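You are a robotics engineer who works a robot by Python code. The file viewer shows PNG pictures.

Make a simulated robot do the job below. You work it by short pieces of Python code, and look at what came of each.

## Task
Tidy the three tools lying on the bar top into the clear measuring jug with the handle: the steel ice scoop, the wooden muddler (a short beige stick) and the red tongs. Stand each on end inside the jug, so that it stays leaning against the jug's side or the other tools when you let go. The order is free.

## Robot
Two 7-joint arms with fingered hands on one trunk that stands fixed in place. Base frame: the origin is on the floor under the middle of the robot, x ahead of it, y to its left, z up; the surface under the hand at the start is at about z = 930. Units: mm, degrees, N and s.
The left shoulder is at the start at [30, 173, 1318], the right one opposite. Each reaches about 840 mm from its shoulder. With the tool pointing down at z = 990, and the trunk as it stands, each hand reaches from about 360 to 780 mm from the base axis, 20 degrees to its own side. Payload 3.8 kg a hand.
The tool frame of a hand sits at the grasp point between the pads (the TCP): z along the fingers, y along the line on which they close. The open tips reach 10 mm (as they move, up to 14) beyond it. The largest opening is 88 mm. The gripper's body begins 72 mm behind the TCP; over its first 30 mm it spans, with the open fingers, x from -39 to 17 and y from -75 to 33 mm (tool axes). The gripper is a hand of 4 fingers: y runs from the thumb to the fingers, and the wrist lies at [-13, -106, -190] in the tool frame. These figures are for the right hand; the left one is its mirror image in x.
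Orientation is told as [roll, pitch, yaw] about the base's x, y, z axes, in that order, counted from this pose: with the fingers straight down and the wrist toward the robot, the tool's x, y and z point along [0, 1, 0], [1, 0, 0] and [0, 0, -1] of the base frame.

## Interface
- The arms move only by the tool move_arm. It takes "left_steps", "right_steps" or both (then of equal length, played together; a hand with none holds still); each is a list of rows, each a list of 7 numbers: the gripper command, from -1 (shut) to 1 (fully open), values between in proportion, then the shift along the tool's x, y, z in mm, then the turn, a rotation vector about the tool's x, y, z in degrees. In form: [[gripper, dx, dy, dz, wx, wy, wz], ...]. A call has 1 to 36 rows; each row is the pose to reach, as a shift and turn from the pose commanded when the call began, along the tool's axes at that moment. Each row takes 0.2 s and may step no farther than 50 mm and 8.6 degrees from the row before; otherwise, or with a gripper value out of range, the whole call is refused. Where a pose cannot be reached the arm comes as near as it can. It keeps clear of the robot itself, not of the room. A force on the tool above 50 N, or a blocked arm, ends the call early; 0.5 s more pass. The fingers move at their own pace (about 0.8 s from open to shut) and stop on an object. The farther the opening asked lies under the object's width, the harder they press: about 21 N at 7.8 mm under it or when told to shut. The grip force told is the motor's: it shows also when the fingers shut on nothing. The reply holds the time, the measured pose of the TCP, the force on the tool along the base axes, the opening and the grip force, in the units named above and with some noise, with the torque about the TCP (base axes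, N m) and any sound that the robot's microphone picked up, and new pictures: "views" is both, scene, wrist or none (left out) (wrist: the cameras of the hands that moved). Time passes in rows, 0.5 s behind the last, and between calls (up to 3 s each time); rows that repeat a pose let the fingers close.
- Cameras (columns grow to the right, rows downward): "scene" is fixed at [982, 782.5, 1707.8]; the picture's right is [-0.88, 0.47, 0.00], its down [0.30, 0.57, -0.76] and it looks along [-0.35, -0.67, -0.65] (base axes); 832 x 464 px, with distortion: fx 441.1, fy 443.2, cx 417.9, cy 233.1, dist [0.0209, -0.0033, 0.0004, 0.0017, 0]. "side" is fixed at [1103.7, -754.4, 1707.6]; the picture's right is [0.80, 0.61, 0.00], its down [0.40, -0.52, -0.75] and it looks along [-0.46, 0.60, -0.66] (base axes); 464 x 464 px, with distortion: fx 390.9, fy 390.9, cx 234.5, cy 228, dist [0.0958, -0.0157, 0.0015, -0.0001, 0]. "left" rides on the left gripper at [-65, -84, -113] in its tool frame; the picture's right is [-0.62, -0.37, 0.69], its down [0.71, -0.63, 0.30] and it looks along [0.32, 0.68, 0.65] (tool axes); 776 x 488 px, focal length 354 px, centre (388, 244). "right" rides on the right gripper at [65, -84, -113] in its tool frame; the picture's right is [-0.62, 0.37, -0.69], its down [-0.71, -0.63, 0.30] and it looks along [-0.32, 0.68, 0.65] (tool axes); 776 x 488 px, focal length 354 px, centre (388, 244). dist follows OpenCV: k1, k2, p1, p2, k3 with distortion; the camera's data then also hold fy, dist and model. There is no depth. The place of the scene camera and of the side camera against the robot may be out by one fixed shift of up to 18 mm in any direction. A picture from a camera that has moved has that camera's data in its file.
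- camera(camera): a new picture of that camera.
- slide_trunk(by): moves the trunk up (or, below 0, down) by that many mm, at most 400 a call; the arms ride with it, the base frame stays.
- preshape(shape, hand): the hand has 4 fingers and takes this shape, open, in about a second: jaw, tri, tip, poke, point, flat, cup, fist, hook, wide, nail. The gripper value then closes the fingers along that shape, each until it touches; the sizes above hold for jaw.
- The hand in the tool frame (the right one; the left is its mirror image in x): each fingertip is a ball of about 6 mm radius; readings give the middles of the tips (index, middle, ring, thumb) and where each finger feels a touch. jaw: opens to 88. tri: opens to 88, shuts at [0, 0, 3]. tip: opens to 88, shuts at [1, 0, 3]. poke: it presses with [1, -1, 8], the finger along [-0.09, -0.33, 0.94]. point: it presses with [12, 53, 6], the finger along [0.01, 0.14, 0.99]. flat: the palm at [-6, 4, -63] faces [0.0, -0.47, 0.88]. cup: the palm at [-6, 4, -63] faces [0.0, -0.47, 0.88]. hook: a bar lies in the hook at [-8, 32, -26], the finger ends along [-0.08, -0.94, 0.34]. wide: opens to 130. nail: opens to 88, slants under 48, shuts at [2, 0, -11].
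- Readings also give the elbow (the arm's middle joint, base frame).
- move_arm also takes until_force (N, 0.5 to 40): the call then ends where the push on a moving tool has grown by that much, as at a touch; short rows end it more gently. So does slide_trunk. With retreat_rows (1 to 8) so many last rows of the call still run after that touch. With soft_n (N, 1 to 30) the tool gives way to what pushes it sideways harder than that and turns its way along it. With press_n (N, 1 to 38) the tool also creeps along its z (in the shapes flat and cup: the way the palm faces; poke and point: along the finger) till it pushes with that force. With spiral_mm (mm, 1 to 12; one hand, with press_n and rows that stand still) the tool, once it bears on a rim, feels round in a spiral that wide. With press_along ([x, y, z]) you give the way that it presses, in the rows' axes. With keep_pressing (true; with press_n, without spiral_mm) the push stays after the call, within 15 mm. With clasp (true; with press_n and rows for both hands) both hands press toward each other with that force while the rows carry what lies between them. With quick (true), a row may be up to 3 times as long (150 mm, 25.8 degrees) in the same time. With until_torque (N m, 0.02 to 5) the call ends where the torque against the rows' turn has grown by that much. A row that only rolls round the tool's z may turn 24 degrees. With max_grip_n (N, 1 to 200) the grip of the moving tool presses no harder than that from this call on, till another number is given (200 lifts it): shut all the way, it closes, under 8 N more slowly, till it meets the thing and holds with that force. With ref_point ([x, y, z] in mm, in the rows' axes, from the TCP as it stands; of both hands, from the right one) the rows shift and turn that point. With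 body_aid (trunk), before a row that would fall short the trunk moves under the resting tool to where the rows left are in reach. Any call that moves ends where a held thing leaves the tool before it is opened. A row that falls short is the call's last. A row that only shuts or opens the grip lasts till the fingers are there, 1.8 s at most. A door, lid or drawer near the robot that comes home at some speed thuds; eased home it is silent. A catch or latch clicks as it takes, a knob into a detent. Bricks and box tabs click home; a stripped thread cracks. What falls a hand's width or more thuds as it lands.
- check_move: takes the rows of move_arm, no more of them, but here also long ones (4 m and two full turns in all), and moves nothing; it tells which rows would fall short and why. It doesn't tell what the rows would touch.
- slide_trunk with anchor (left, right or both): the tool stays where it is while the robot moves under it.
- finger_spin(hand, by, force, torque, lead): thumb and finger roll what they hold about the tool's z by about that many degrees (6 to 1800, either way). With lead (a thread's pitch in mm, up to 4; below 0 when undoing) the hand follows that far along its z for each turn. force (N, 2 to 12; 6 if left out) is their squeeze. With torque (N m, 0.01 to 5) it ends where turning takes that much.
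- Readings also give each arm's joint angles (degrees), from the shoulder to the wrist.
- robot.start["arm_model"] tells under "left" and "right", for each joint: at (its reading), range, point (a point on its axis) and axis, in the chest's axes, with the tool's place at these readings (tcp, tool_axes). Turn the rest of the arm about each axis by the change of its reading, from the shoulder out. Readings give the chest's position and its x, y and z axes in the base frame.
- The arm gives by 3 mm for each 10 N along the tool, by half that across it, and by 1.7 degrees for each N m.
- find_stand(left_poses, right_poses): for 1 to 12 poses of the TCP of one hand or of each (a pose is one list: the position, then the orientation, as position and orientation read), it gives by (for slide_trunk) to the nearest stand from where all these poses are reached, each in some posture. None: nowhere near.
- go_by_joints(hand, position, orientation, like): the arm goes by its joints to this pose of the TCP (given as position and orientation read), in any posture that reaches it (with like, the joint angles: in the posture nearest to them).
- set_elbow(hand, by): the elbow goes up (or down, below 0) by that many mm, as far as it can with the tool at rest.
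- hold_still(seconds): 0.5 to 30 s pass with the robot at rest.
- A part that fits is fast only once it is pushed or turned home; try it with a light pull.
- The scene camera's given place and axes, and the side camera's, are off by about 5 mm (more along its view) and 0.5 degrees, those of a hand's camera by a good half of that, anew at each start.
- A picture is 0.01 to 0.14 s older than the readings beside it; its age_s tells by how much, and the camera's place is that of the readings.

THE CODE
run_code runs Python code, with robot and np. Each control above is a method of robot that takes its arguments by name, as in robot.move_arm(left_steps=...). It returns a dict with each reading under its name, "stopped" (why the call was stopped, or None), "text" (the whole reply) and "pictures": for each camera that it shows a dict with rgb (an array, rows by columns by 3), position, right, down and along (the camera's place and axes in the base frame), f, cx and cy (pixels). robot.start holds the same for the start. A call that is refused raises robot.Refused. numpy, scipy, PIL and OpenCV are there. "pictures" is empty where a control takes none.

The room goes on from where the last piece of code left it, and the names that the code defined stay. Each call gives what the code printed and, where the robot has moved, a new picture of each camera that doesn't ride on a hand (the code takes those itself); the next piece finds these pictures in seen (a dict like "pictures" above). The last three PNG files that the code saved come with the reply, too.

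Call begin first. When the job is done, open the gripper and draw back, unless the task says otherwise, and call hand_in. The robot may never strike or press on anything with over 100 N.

Request:
begin()

```text
The code runs in /workdir/runs/start0.
t: 0.0
left_position: [393.0, 173.8, 1351.1]
left_orientation: [0.0, 0.0, 0.0]
left_contact_force: [0.1, 0.7, 0.4]
left_ft_torque: [-0.02, -0.01, 0.01]
left_grip_width: 87.9
left_grip_force: 0.1
left_shape: jaw
left_fingertips: [[-4.3, 49.0, 0.9], [9.3, 49.6, 2.8], [23.2, 50.9, -0.2], [-0.3, -50.0, 1.1]]
left_joint angles: [1.0, -9.1, 13.4, 127.3, -41.2, 34.0, 35.3]
left_elbow: [12.8, 275.4, 1628.0]
right_position: [419.0, -244.6, 1305.8]
right_orientation: [0.0, -0.1, -0.1]
right_contact_force: [0.4, -0.6, 0.9]
right_ft_torque: [0.0, -0.01, 0.0]
right_grip_width: 87.9
right_grip_force: 0.0
right_shape: jaw
right_fingertips: [[4.7, 48.8, 2.0], [-9.4, 49.9, 3.6], [-23.1, 50.0, 0.4], [0.3, -49.1, 0.5]]
right_joint angles: [14.4, -4.3, 10.3, 126.1, -35.3, 22.4, 18.0]
right_elbow: [42.6, -280.5, 1625.0]
trunk travel left (down, up): [-325.0, 265.0]
chest position: [-0.5, -0.5, 1317.2]
chest axes: [[1.0, 0.0004, -0.0002], [-0.0004, 1.0, 0.0], [0.0002, 0.0, 1.0]]
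at 0 s; pictures: scene, side
```

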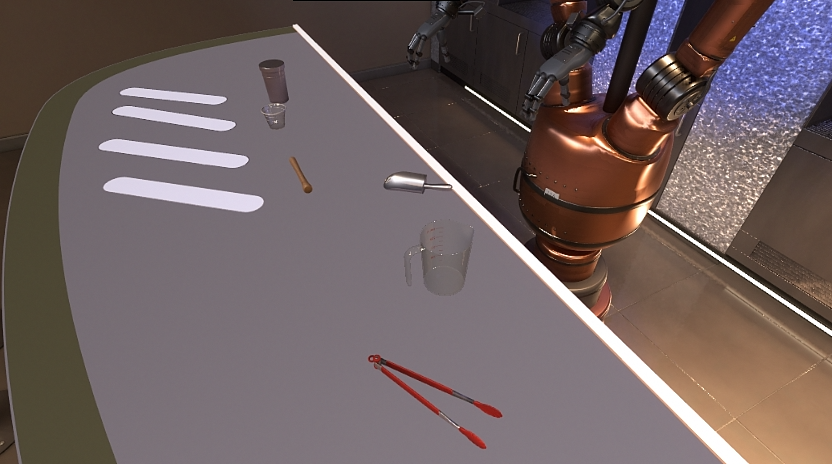

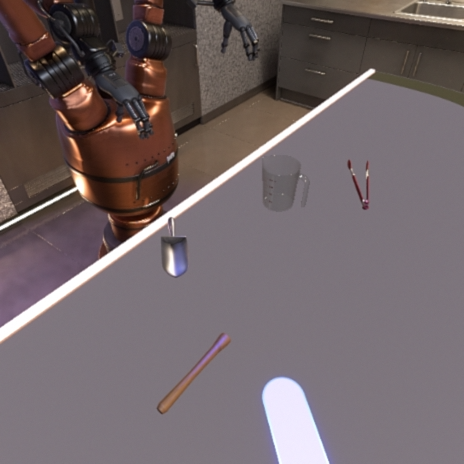

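```python
import numpy as np, cv2, json
from PIL import Image
print(robot.start.keys())
for k,v in robot.start['pictures'].items():
    print(k,{a:(b if a!='rgb' else b.shape) for a,b in v.items()})
print(robot.start['arm_model'])
P={}
for c in ['scene','side','left','right']:
    r=robot.camera(camera=c)
    P[c]=r['pictures'][c]
    print(c,{a:(b if a!='rgb' else b.shape) for a,b in P[c].items()})
Image.fromarray(P['left']['rgb']).save('l.png')
Image.fromarray(P['right']['rgb']).save('r.png')
Image.fromarray(P['scene']['rgb'][130:464,270:570]).resize((1200,1336),Image.LANCZOS).save('s.png')
```

```text
dict_keys(['stopped', 'text', 't', 'left_position', 'left_orientation', 'left_contact_force', 'left_ft_torque', 'left_grip_width', 'left_grip_force', 'left_shape', 'left_fingertips', 'left_joint angles', 'left_elbow', 'right_position', 'right_orientation', 'right_contact_force', 'right_ft_torque', 'right_grip_width', 'right_grip_force', 'right_shape', 'right_fingertips', 'right_joint angles', 'right_elbow', 'trunk travel left (down, up)', 'chest position', 'chest axes', 'pictures', 'arm_model'])
scene {'position': array([ 982. ,  782.5, 1707.8]), 'right': array([-0.8848,  0.466 ,  0.    ]), 'down': array([ 0.3026,  0.5745, -0.7605]), 'along': array([-0.3544, -0.6729, -0.6493]), 'f': 441.1, 'cx': 417.9, 'cy': 233.1, 'fy': 443.2, 'dist': array([ 0.0209, -0.0033,  0.0004,  0.0017,  0.    ]), 'model': 'radial', 'age_s': 0.095, 'rgb': (464, 832, 3)}
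right {'position': array([ 334.3, -180.7, 1420.5]), 'right': array([ 0.3692, -0.6193,  0.6929]), 'down': array([-0.6304, -0.7147, -0.3028]), 'along': array([ 0.6829, -0.3251, -0.6543]), 'f': 354.5, 'cx': 388.0, 'cy': 244.0, 'age_s': 0.023, 'rgb': (488, 776, 3)}
left {'position': array([ 307.2,  109.5, 1463.9]), 'right': array([-0.3689, -0.6189, -0.6934]), 'down': array([-0.6306,  0.7147, -0.3025]), 'along': array([ 0.6829,  0.3257, -0.6539]), 'f': 354.5, 'cx': 388.0, 'cy': 244.0, 'age_s': 0.042, 'rgb': (488, 776, 3)}
side {'position': array([1103.7, -754.4, 1707.6]), 'right': array([0.7951, 0.6064, 0.    ]), 'down': array([ 0.3981, -0.522 , -0.7543]), 'along': array([-0.4574,  0.5998, -0.6565]), 'f': 390.9, 'cx': 234.5, 'cy': 228.0, 'fy': 390.9, 'dist': array([ 0.0958, -0.0157,  0.0015, -0.0001,  0.    ]), 'model': 'radial', 'age_s': 0.081, 'rgb': (464, 464, 3)}
{'left': {'at': [0.98, -9.14, 13.42, 127.3, -41.19, 33.96, 35.31], 'range': [[-129.0, 129.0], [-84.0, 118.0], [-147.0, 147.0], [2.0, 147.0], [-164.0, 164.0], [-115.0, 115.0], [-172.0, 172.0]], 'point': [[29.8, 119.2, -148.3], [29.8, 173.5, 0.3], [14.4, 206.0, 90.1], [12.7, 276.5, 307.3], [111.2, 252.0, 301.3], [285.9, 186.7, 222.8], [328.0, 186.8, 166.9]], 'axis': [[-0.0002, 0.3429, 0.9394], [-0.017, 0.9392, -0.3429], [0.159, -0.336, -0.9284], [0.2125, 0.9299, -0.3002], [-0.8634, 0.3226, 0.3881], [0.4613, 0.8161, 0.348], [-0.6019, -0.0002, 0.7986]], 'slides': [False, False, False, False, False, False, False], 'tcp': [391.8, 174.2, 33.0], 'tool_axes': [[-0.0003, 1.0, 0.0], [1.0, 0.0003, 0.0001], [0.0001, 0.0, -1.0]]}, 'right': {'at': [14.38, -4.27, 10.3, 126.13, -35.32, 22.4, 18.04], 'range': [[-129.0, 129.0], [-84.0, 118.0], [-147.0, 147.0], [2.0, 147.0], [-164.0, 164.0], [-115.0, 115.0], [-172.0, 172.0]], 'point':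 [[29.8, -119.2, -148.3], [29.8, -173.4, 0.3], [22.8, -204.8, 91.5], [41.8, -281.3, 305.9], [141.1, -281.3, 284.4], [312.4, -257.5, 179.1], [354.5, -257.5, 123.3]], 'axis': [[0.0002, 0.3429, -0.9394], [0.2482, 0.91, 0.3322], [-0.0722, -0.3246, 0.9431], [0.0716, 0.9414, 0.3295], [0.8461, 0.1177, -0.52], [-0.2471, 0.9508, -0.1868], [0.6021, -0.0004, -0.7984]], 'slides': [False, False, False, False, False, False, False], 'tcp': [418.3, -245.0, -10.6], 'tool_axes': [[0.0001, 1.0, -0.0004], [1.0, -0.0001, 0.0004], [0.0004, -0.0004, -1.0]]}}
scene {'position': array([ 982. ,  782.5, 1707.8]), 'right': array([-0.8848,  0.466 ,  0.    ]), 'down': array([ 0.3026,  0.5745, -0.7605]), 'along': array([-0.3544, -0.6729, -0.6493]), 'f': 441.1, 'cx': 417.9, 'cy': 233.1, 'fy': 443.2, 'dist': array([ 0.0209, -0.0033,  0.0004,  0.0017,  0.    ]), 'model': 'radial', 'age_s': 0.095, 'rgb': (464, 832, 3)}
side {'position': array([1103.7, -754.4, 1707.6]), 'right': array([0.7951, 0.6064, 0.    ]), 'down': array([ 0.3981, -0.522 , -0.7543]), 'along': array([-0.4574,  0.5998, -0.6565]), 'f': 390.9, 'cx': 234.5, 'cy': 228.0, 'fy': 390.9, 'dist': array([ 0.0958, -0.0157,  0.0015, -0.0001,  0.    ]), 'model': 'radial', 'age_s': 0.081, 'rgb': (464, 464, 3)}
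left {'position': array([ 307.2,  109.5, 1463.9]), 'right': array([-0.3689, -0.6189, -0.6934]), 'down': array([-0.6306,  0.7147, -0.3025]), 'along': array([ 0.6829,  0.3257, -0.6539]), 'f': 354.5, 'cx': 388.0, 'cy': 244.0, 'age_s': 0.042, 'rgb': (488, 776, 3)}
right {'position': array([ 334.3, -180.7, 1420.5]), 'right': array([ 0.3692, -0.6193,  0.6929]), 'down': array([-0.6304, -0.7147, -0.3028]), 'along': array([ 0.6829, -0.3251, -0.6543]), 'f': 354.5, 'cx': 388.0, 'cy': 244.0, 'age_s': 0.023, 'rgb': (488, 776, 3)}
at 0 s; pictures: l.png, r.png, s.png
```

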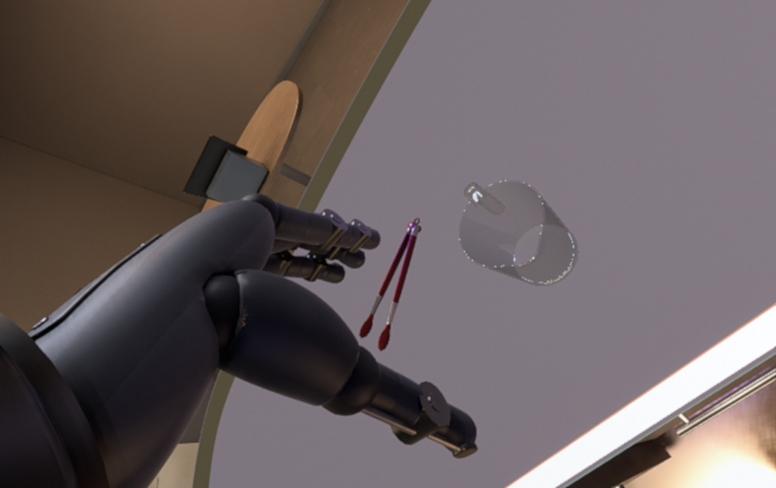

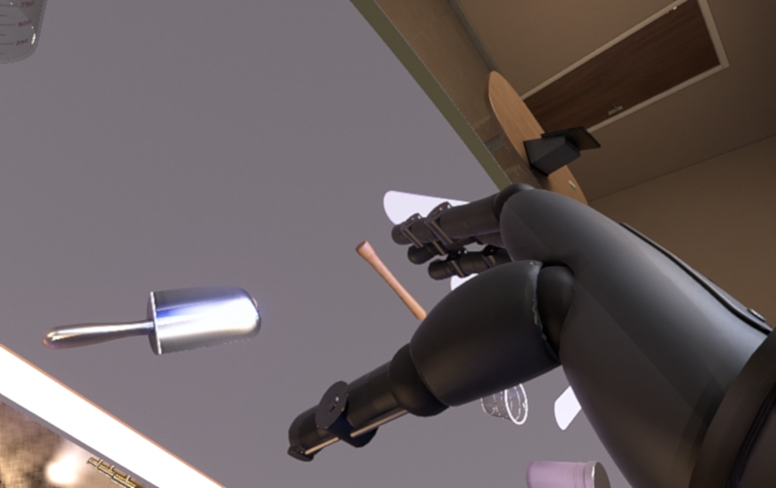

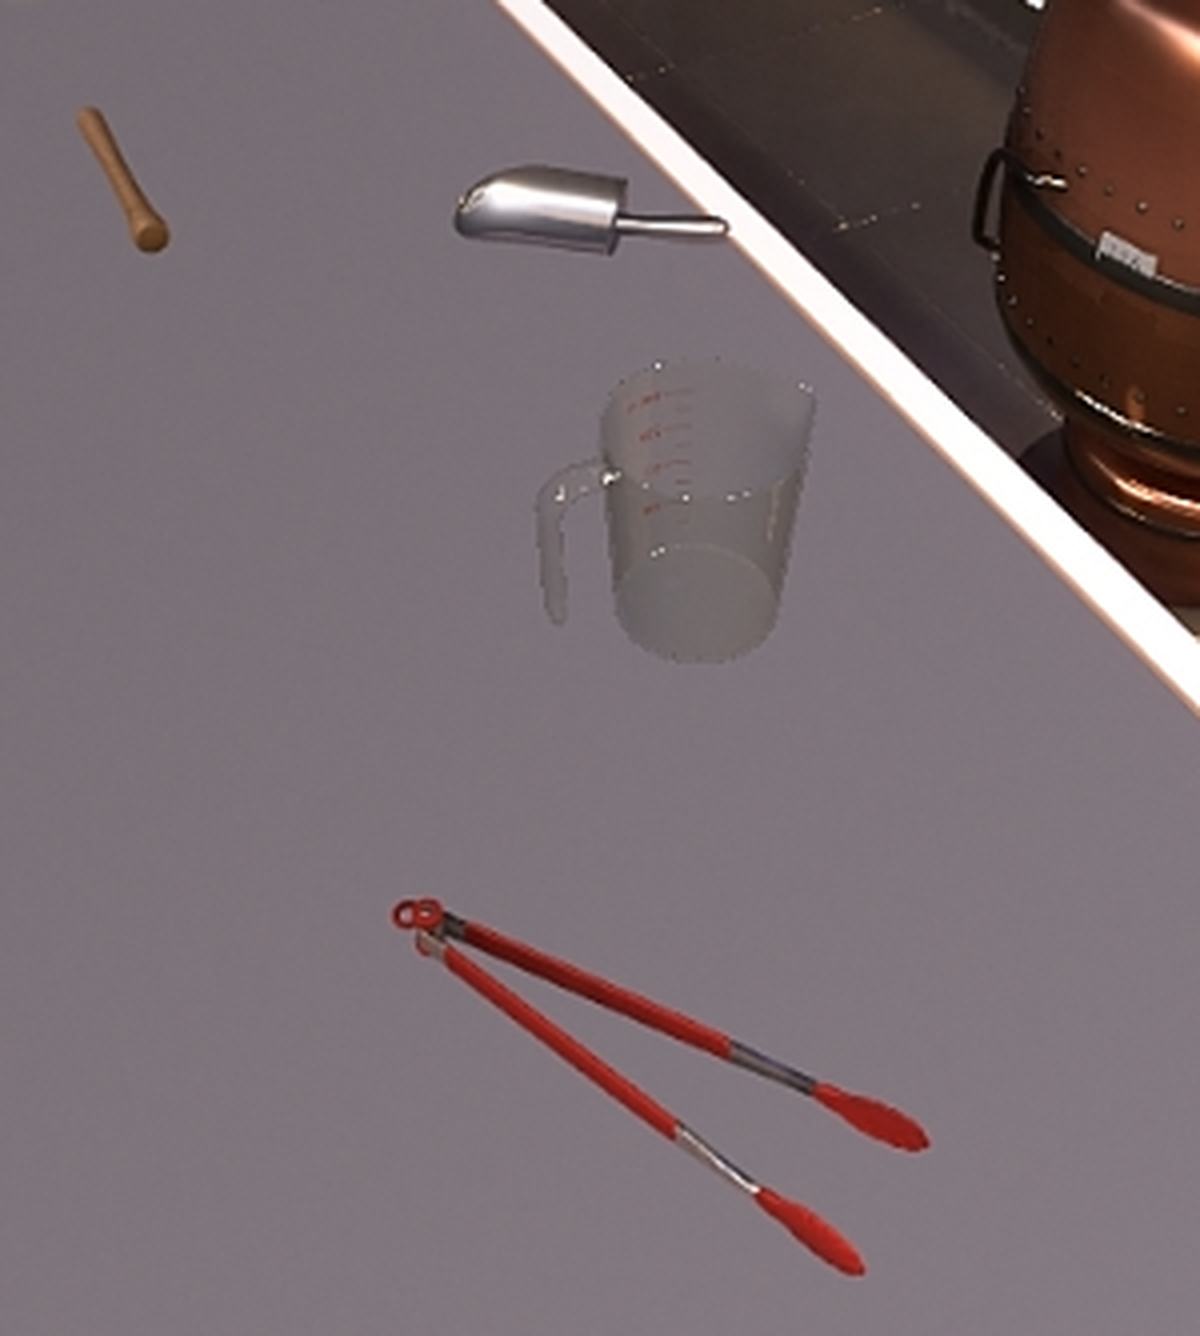

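```python
from scipy.spatial.transform import Rotation as Rot
np.set_printoptions(precision=1,suppress=True,linewidth=150)
def Kd(c):
    K=np.array([[c['f'],0,c['cx']],[0,c.get('fy',c['f']),c['cy']],[0,0,1.]])
    return K,np.array(c.get('dist',np.zeros(5)),float)
def CR(c):
    M=np.array([c['right'],c['down'],c['along']],float)
    u,s,vt=np.linalg.svd(M); return u@vt
def ray(c,u,v):
    K,d=Kd(c)
    x,y=cv2.undistortPoints(np.array([[[u,v]]],float),K,d)[0,0]
    r=CR(c).T@np.array([x,y,1.]); return np.array(c['position'],float),r/np.linalg.norm(r)
def onz(c,u,v,z):
    o,r=ray(c,u,v); return o+r*(z-o[2])/r[2]
def proj(c,p):
    K,d=Kd(c); p=np.atleast_2d(p)
    q=(p-c['position'])@CR(c).T
    return cv2.projectPoints(q.reshape(-1,1,3),np.zeros(3),np.zeros(3),K,d)[0].reshape(-1,2)
def tri(obs):
    A=np.zeros((3,3));b=np.zeros(3);rs=[]
    for c,u,v in obs:
        o,r=ray(c,u,v);M=np.eye(3)-np.outer(r,r);A+=M;b+=M@o;rs.append((o,M))
    p=np.linalg.solve(A,b)
    return p,np.array([np.linalg.norm(M@(p-o)) for o,M in rs])
def crop(c,box,s,name,grid=0):
    x0,y0,x1,y1=box
    im=np.array(Image.fromarray(c['rgb'][y0:y1,x0:x1]).resize(((x1-x0)*s,(y1-y0)*s),Image.BICUBIC))
    if grid:
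        for x in range((x0//grid+1)*grid,x1,grid):
            X=int((x-x0+.5)*s); cv2.line(im,(X,0),(X,8),(0,255,0),1); cv2.putText(im,str(x),(X-12,20),0,.4,(0,255,0),1)
        for y in range((y0//grid+1)*grid,y1,grid):
            Y=int((y-y0+.5)*s); cv2.line(im,(0,Y),(8,Y),(0,255,0),1); cv2.putText(im,str(y),(10,Y+4),0,.4,(0,255,0),1)
    if name: Image.fromarray(im).save(name)
    return im
S,D,L,R=P['scene'],P['side'],P['left'],P['right']
print('tong ring',tri([(S,371,358),(D,366,208),(L,417,220)]))
print('tong tip1',tri([(S,502,415.5),(D,349,160),(L,382,350)]))
print('tong tip2',tri([(S,486,448),(D,368,161),(L,363,337)]))
print('scoop end',tri([(S,452,186.5),(D,171,217),(R,44,340)]))
print('scoop tip',tri([(S,384,185),(D,175,277),(R,261,316)]))
print('mud end',tri([(S,308,189),(D,226,336),(R,361,245)]))
print('mud end2',tri([(S,292,158),(D,161,410)]))
print('jug bottom',tri([(S,444,280.5),(D,279,199),(L,544,254)]))
print('jug top',tri([(S,447,237),(D,281,166),(L,502,224)]))
crop(D,(130,130,400,430),4,'d.png',20)
crop(L,(340,160,600,360),4,'l.png',20)
crop(R,(20,220,440,380),3,'r.png',20)
```

```text
tong ring (array([832.8, 281.7, 937.9]), array([7.1, 5.7, 3.1]))
tong tip1 (array([668.1, 504.9, 940.3]), array([3.9, 5.5, 2.8]))
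tong tip2 (array([726.2, 538.4, 940.3]), array([4. , 5.5, 2.8]))
scoop end (array([ 385.5, -144.8,  951.3]), array([6.9, 8.4, 8.5]))
scoop tip (array([ 546.5, -296.4,  923.4]), array([11.4,  6.9, 12.6]))
mud end (array([ 770.7, -361.5,  939.1]), array([11.3,  7.7,  9.5]))
mud end2 (array([ 763.9, -558.7,  930.4]), array([10.3, 10.3]))
jug bottom (array([586.4, 156.9, 929.3]), array([4.6, 6. , 6.8]))
jug top (array([ 585.4,  153.7, 1062. ]), array([7. , 5.2, 4.4]))
at 0 s; pictures: d.png, l.png, r.png
```

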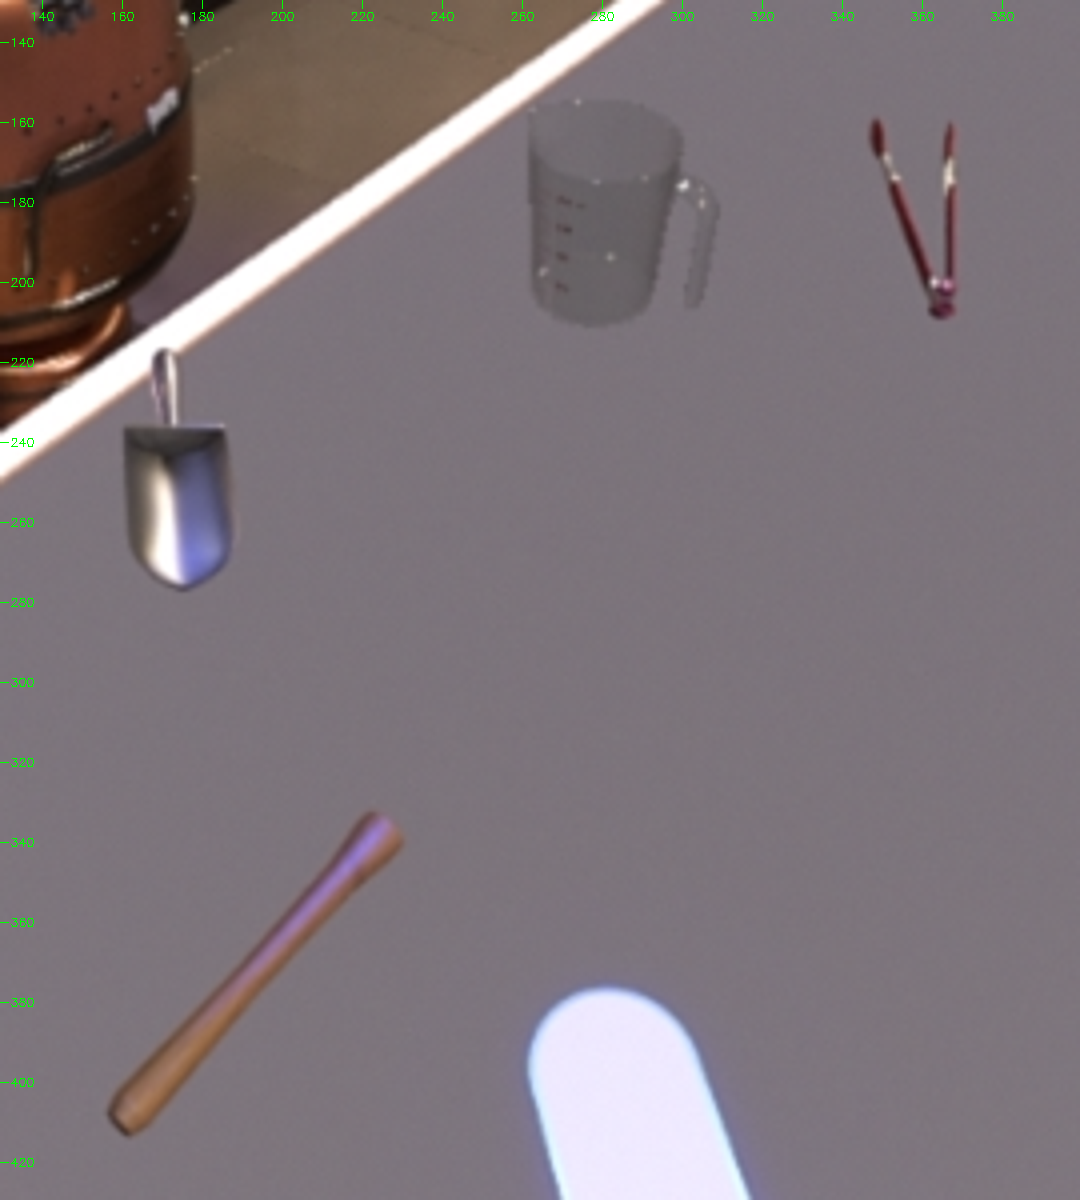

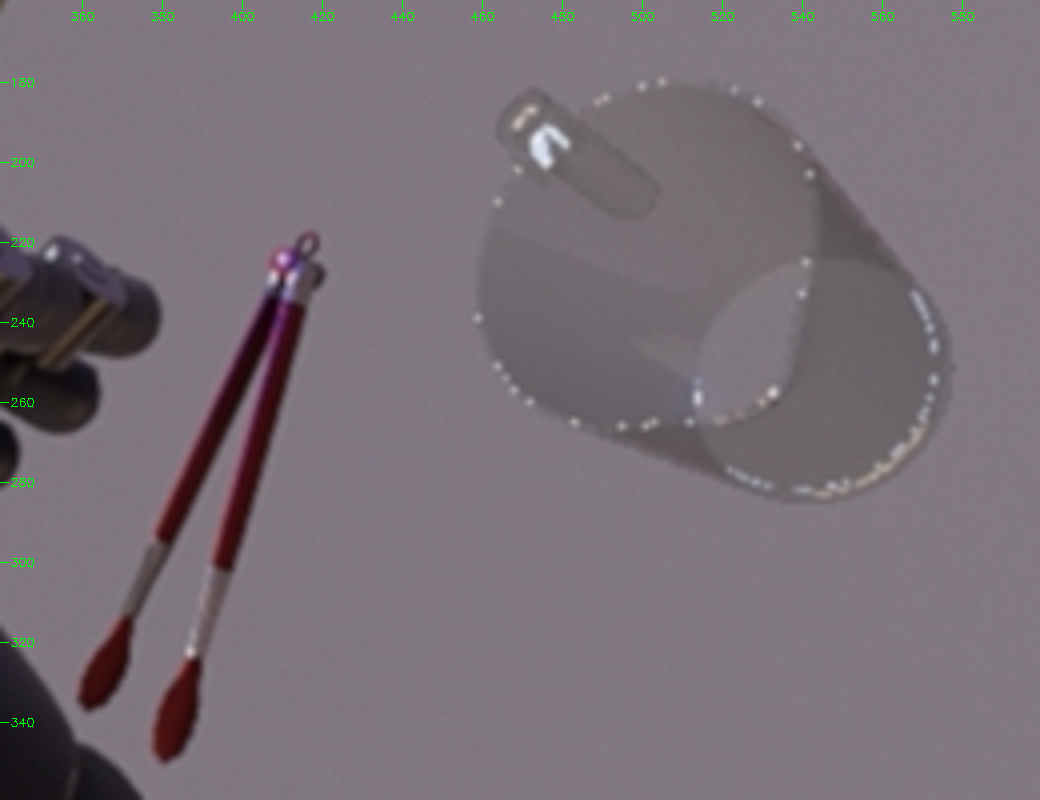

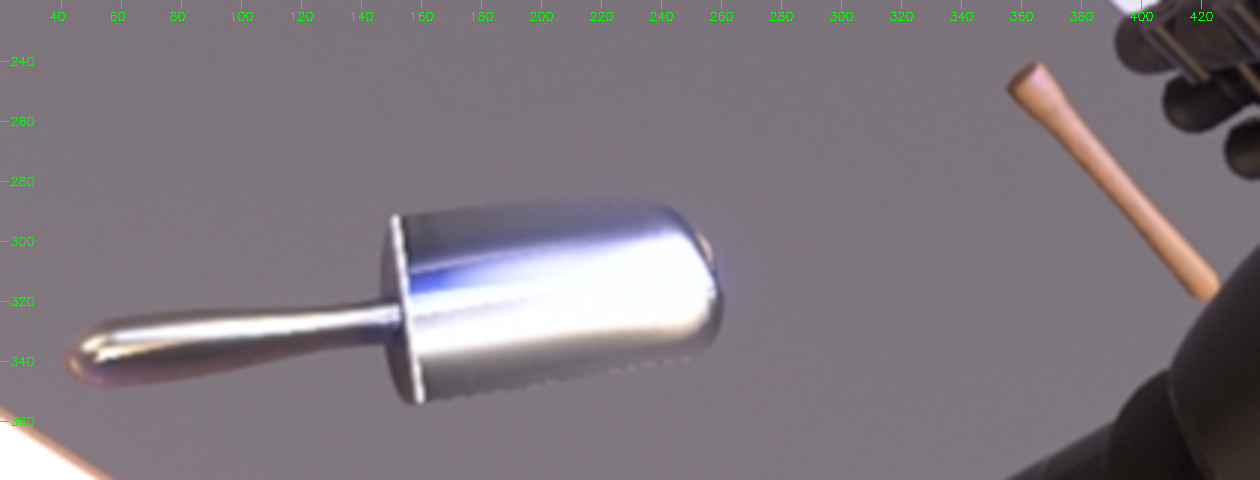

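```python
R0=np.array([[0,1,0],[1,0,0],[0,0,-1.]]).T
def o2R(o): return Rot.from_euler('xyz',o,degrees=True).as_matrix()@R0
def R2o(M): return Rot.from_matrix(M@R0.T).as_euler('xyz',degrees=True)
def rv(axis,deg): 
    a=np.array(axis,float); return Rot.from_rotvec(a/np.linalg.norm(a)*np.radians(deg)).as_matrix()
ST={'r':robot.start}
G={'left':1.0,'right':1.0}
def upd(r):
    if 'left_position' in r or 'right_position' in r:
        d=dict(ST['r']); d.update(r); ST['r']=d
    return r
def pose(h):
    r=ST['r']; return np.array(r[h+'_position'],float),o2R(r[h+'_orientation'])
def rows_to(h,way,g=None,mm=35,deg=6.5,start=None,ease=True):
    p0,M0=start if start is not None else pose(h)
    g=G[h] if g is None else g
    rows=[];pa,Ma=p0,M0
    for pb,Mb in way:
        pb=np.array(pb,float)
        w=Rot.from_matrix(Ma.T@Mb).as_rotvec()
        n=max(1,int(np.ceil(max(np.linalg.norm(pb-pa)/mm,np.degrees(np.linalg.norm(w))/deg))))
        for i in range(1,n+1):
            t=i/n
            p=pa+(pb-pa)*t; M=Ma@Rot.from_rotvec(w*t).as_matrix()
            rows.append([g]+list(M0.T@(p-p0))+list(np.degrees(Rot.from_matrix(M0.T@M).as_rotvec())))
        pa,Ma=pb,Mb
    return [[float(x) for x in r] for r in rows]
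def rep(r,h):
    print(h,'stop:',r.get('stopped'),'| p',r[h+'_position'],'o',r[h+'_orientation'],'F',r[h+'_contact_force'],'T',r[h+'_ft_torque'],'w',r[h+'_grip_width'],'gf',r[h+'_grip_force'])
    for l in r['text'].split('\n'):
        if any(k in l.lower() for k in ['sound','touch','short','heard','thud']): print('   ',l)
def go(h,p,M=None,g=None,mm=35,deg=6.5,**kw):
    if M is None: M=pose(h)[1]
    M=np.array(M,float)
    if M.shape==(3,): M=o2R(M)
    if g is not None: G[h]=g
    while True:
        rows=rows_to(h,[(p,M)],None,mm,deg)
        r=upd(robot.move_arm(**{h+'_steps':rows[:36]},**kw))
        if len(rows)<=36 or r['stopped']: break
    rep(r,h); return r
def chk(h,way,start=None):
    way=[(p,(o2R(M) if np.shape(M)==(3,) else M)) for p,M in way]
    rows=rows_to(h,way,None,80,15)
    r=robot.check_move(**{h+'_steps':rows}); print(len(rows),r['text']); return r
def cam(c):
    r=robot.camera(camera=c); return r['pictures'][c]
def save(c,n): Image.fromarray(c['rgb']).save(n)
print('edge',onz(S,297,26,930),onz(S,600,318,930),onz(S,740,463,930),onz(D,0,331,930),onz(D,372,70,930))
print('shaker',onz(S,279,97,930),'cup',onz(S,276,124,930))
def shake(h,yaw,tilt=0):
    # fingers horizontal toward heading yaw, index up
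    z=np.array([np.cos(np.radians(yaw)),np.sin(np.radians(yaw)),0]); x=np.array([0,0,1. if h=='right' else -1.])
    M=np.array([x,np.cross(z,x),z]).T
    return rv(np.cross([0,0,1],z),tilt)@M
for yaw in [30,60,90]:
    print(yaw,robot.find_stand(right_poses=[[768,-378,945,0,0,-2],[420,-178,950,0,0,47],[586,155,1115]+list(R2o(shake('right',yaw))),[586,155,1280]+list(R2o(shake('right',yaw)))])['text'])
for yaw in [-30,-60,-90]:
    print(yaw,robot.find_stand(left_poses=[[800,340,945,0,0,30],[586,155,1150]+list(R2o(shake('left',yaw))),[586,155,1330]+list(R2o(shake('left',yaw)))])['text'])
```

```text
edge [  315.1 -2028.1   930. ] [335.9 417.8 930. ] [356.2 747.9 930. ] [ 354.7 -647.5  930. ] [ 362.7 1446.6  930. ]
shaker [  666.4 -1077.2   930. ] cup [ 739.  -838.6  930. ]
30 by: None
60 by: None
90 by: None
-30 by: None
-60 by: None
-90 by: None
at 0 s; pictures: scene, side
```

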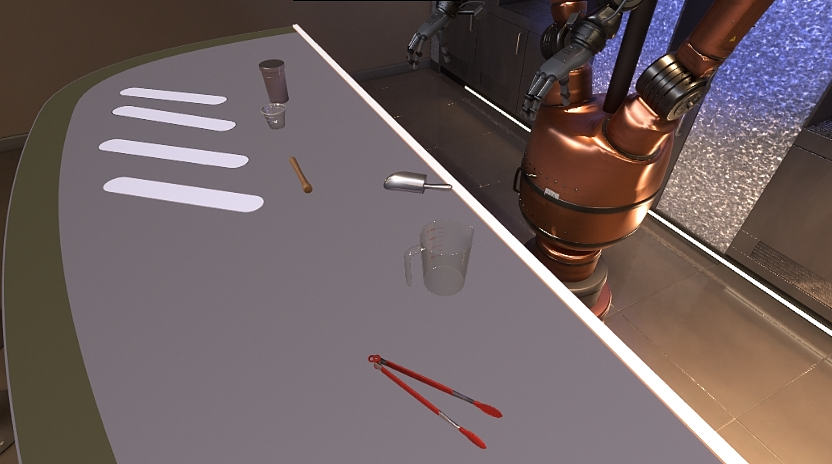

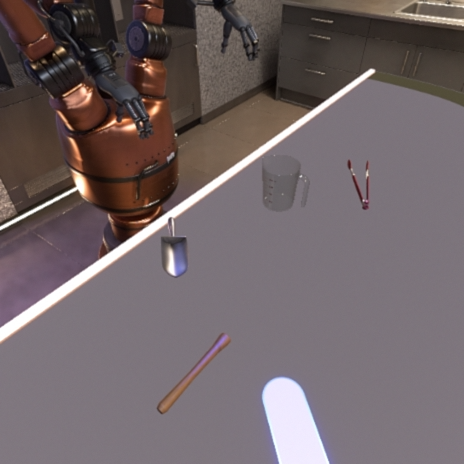

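```python
for n,p in [('mud',[768,-378,945,0,0,-2]),('scoop',[420,-178,950,0,0,47])]:
    print(n,robot.find_stand(right_poses=[p])['text'])
print('tong',robot.find_stand(left_poses=[[800,340,945,0,0,30]])['text'])
for yaw in [0,30,45,60,90]:
    print(yaw,[robot.find_stand(right_poses=[[586,155,z]+[float(x) for x in R2o(shake('right',yaw))]])['text'] for z in (1115,1280)])
for yaw in [30,0,-30,-60,-90]:
    print(yaw,[robot.find_stand(left_poses=[[586,155,z]+[float(x) for x in R2o(shake('left',yaw))]])['text'] for z in (1150,1330)])
AM=robot.start['arm_model']
def fk(h,q,cz):
    m=AM[h]; T=np.eye(4); pts=[]
    for i in range(7):
        a=np.array(m['axis'][i]);p=np.array(m['point'][i])
        pts.append(T[:3,:3]@p+T[:3,3]+[0,0,cz])
        Rr=rv(a,q[i]-m['at'][i]); Ti=np.eye(4);Ti[:3,:3]=Rr;Ti[:3,3]=p-Rr@p
        T=T@Ti
    return T[:3,:3]@np.array(m['tcp'])+T[:3,3]+[0,0,cz],T[:3,:3]@np.array(m['tool_axes']).T,np.array(pts)
print(fk('right',AM['right']['at'],1317.2))
```

```text
mud by: None
scoop by: 0.0
tong by: None
0 ['by: -100.0', 'by: 0.0']
30 ['by: -100.0', 'by: 0.0']
45 ['by: 0.0', 'by: 0.0']
60 ['by: 0.0', 'by: 0.0']
90 ['by: -100.0', 'by: 0.0']
30 ['by: -100.0', 'by: 0.0']
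0 ['by: 0.0', 'by: 0.0']
-30 ['by: 0.0', 'by: 0.0']
-60 ['by: 0.0', 'by: 0.0']
-90 ['by: -100.0', 'by: 0.0']
(array([ 418.3, -245. , 1306.6]), array([[ 0.,  1.,  0.],
       [ 1., -0., -0.],
       [-0.,  0., -1.]]), array([[  29.8, -119.2, 1168.9],
       [  29.8, -173.4, 1317.5],
       [  22.8, -204.8, 1408.7],
       [  41.8, -281.3, 1623.1],
       [ 141.1, -281.3, 1601.6],
       [ 312.4, -257.5, 1496.3],
       [ 354.5, -257.5, 1440.5]]))
at 0 s; pictures: scene, side
```

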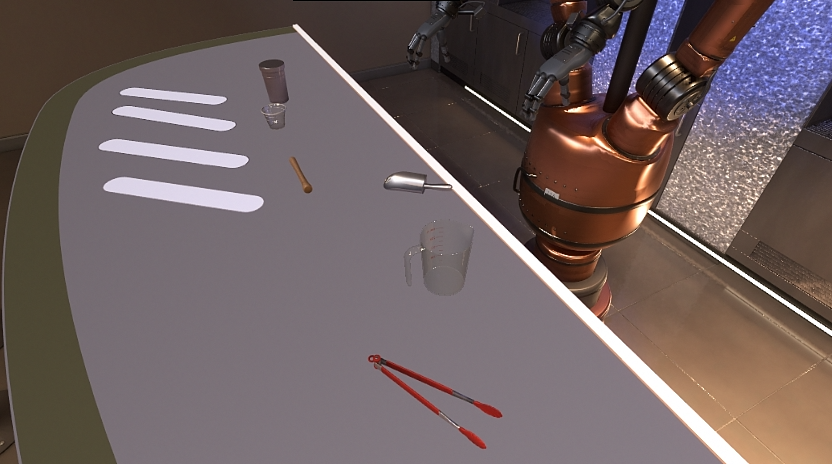

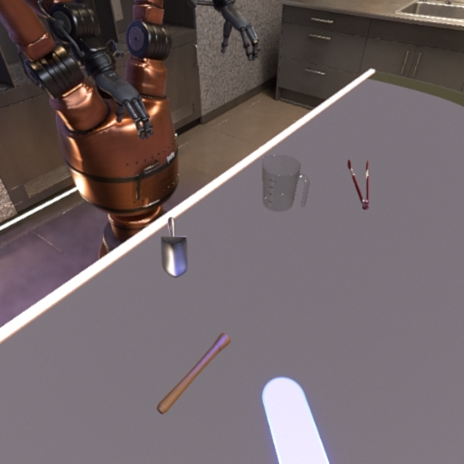

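```python
go('left',[540,370,1130],[0,0,5]); L1=cam('left'); save(L1,'l1.png')
go('left',[480,230,1200],[0,0,-25]); L2=cam('left'); save(L2,'l2.png')
go('right',[430,-290,1110],[0,0,0]); R1=cam('right'); save(R1,'r1.png')
```

```text
left stop: None | p [540.5, 371.2, 1129.8] o [0.2, 0.2, 5.0] F [-0.3, -0.2, 0.3] T [-0.01, 0.0, -0.03] w 87.9 gf 0.0
left stop: None | p [479.8, 228.7, 1202.6] o [0.0, -0.3, -25.0] F [-0.5, -0.4, -1.0] T [0.01, 0.01, 0.01] w 87.9 gf 0.0
right stop: None | p [430.5, -290.0, 1114.1] o [0.0, -0.1, -0.1] F [-0.3, 0.5, -0.2] T [0.0, -0.02, -0.02] w 87.6 gf 0.0
at 6 s; pictures: scene, side, l1.png, l2.png, r1.png
```

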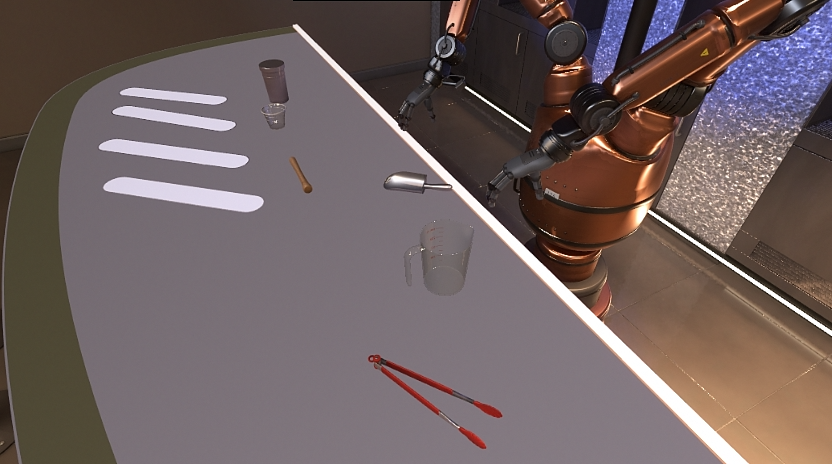

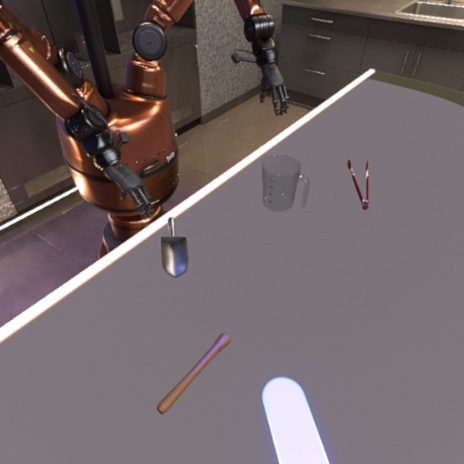

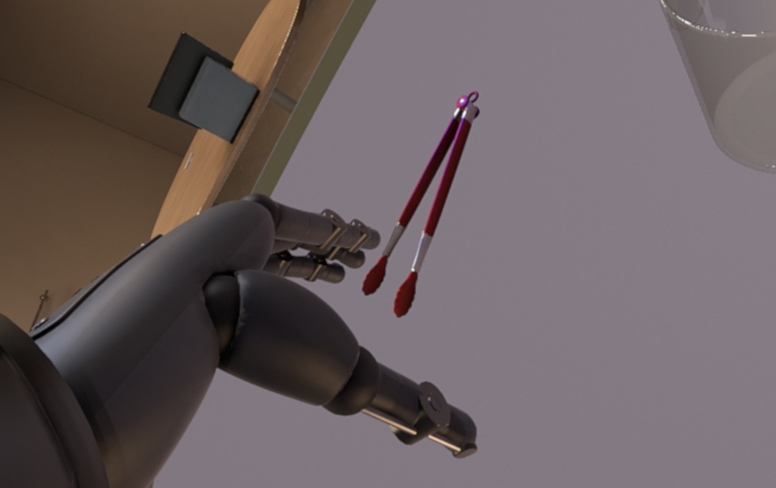

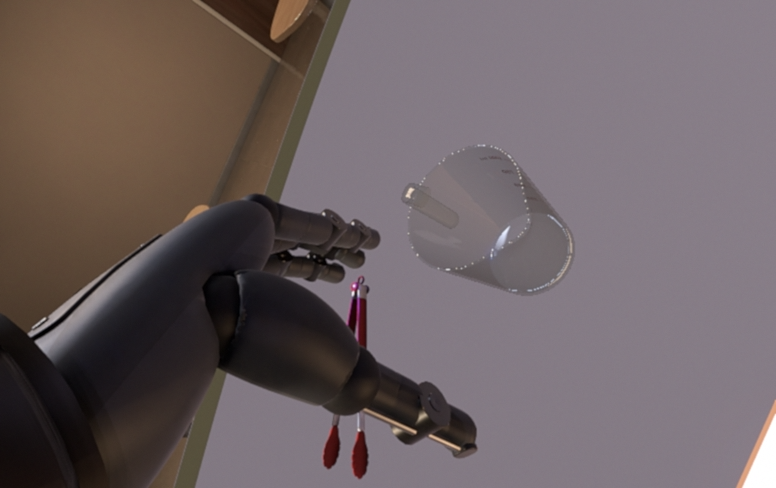

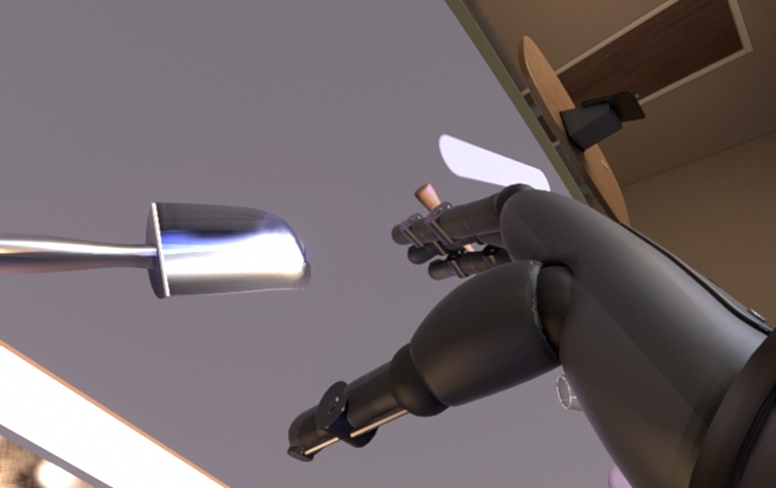

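```python
go('right',[420,-178,1080],[0,0,47]); R2=cam('right'); save(R2,'r2.png')
go('right',[600,-470,1100],[0,0,-5]); R3=cam('right'); save(R3,'r3.png')
go('right',[500,-330,1090],[0,0,75]); R4=cam('right'); save(R4,'r4.png')
print(ST['r']['chest position'],ST['r']['right_joint angles'])
```

```text
right stop: None | p [417.9, -179.1, 1076.0] o [0.0, 0.2, 47.3] F [-0.1, -1.0, -0.3] T [0.06, 0.0, 0.0] w 87.6 gf 0.1
right stop: None | p [598.5, -471.4, 1102.4] o [0.3, 0.1, -5.0] F [0.7, 0.4, 0.3] T [-0.02, 0.01, 0.02] w 87.6 gf 0.1
right stop: None | p [501.1, -329.0, 1088.5] o [-0.2, 0.3, 74.9] F [0.9, 0.6, -0.7] T [0.0, -0.02, 0.02] w 87.6 gf 0.1
[1.4, 0.9, 1318.5] [20.9, 47.5, -14.2, 78.7, -146.4, -59.5, 54.0]
at 14 s; pictures: scene, side, r2.png, r3.png, r4.png
```

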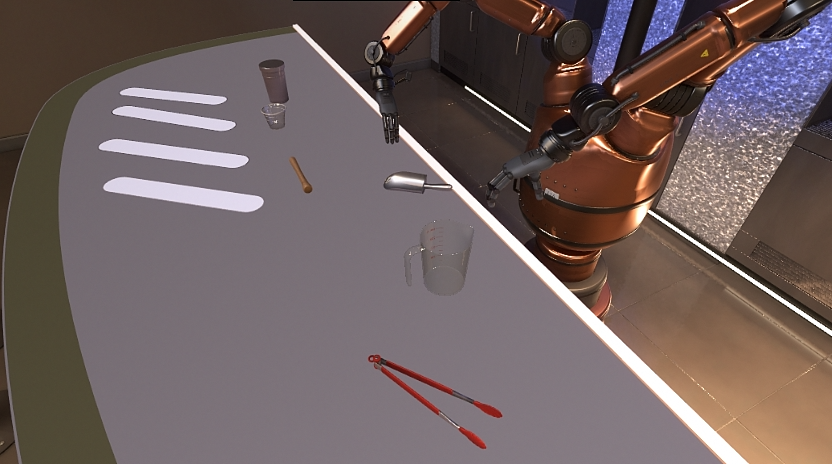

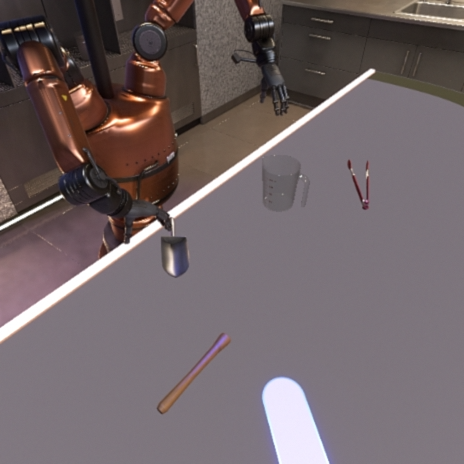

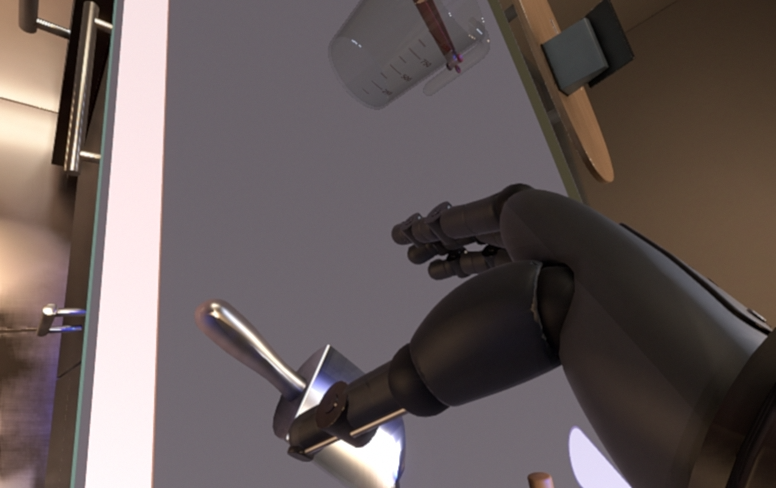

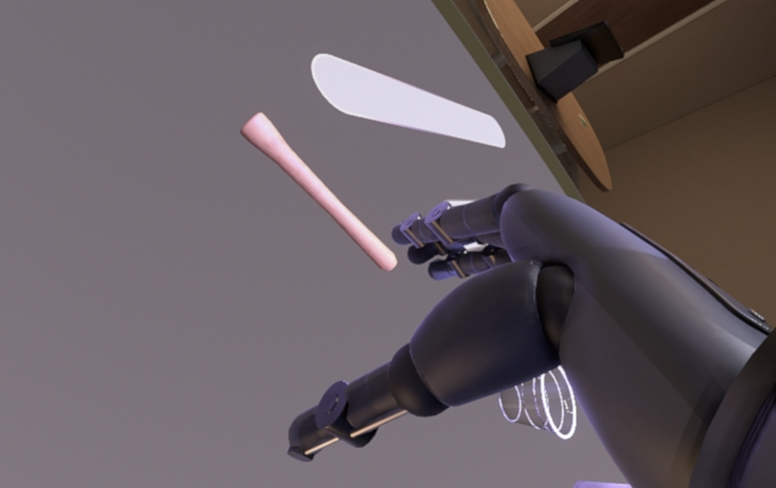

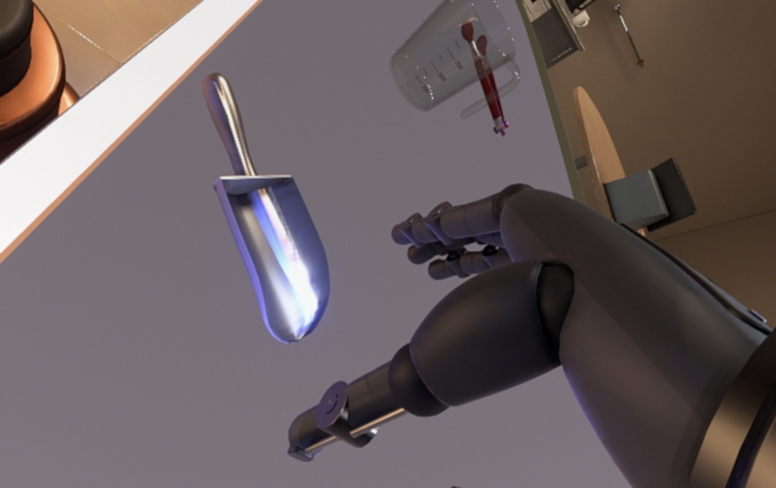

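```python
a=crop(R2,(180,280,420,488),4,None,20); b=crop(R4,(170,60,370,360),4,None,20); c=crop(R1,(0,180,330,320),4,None,20)
def mont(ims,name,axis=1):
    if axis==1:
        H=max(i.shape[0] for i in ims); o=np.hstack([np.pad(i,((0,H-i.shape[0]),(0,4),(0,0))) for i in ims])
    else:
        W=max(i.shape[1] for i in ims); o=np.vstack([np.pad(i,((0,4),(0,W-i.shape[1]),(0,0))) for i in ims])
    Image.fromarray(o).save(name)
mont([a,b],'a.png')
mont([c,crop(R3,(220,95,420,285),4,None,20)],'b.png',0)
mont([crop(L2,(390,130,590,310),5,None,20),crop(L1,(350,80,500,330),4,None,20)],'c.png')
```

```text
at 14 s; pictures: a.png, b.png, c.png
```

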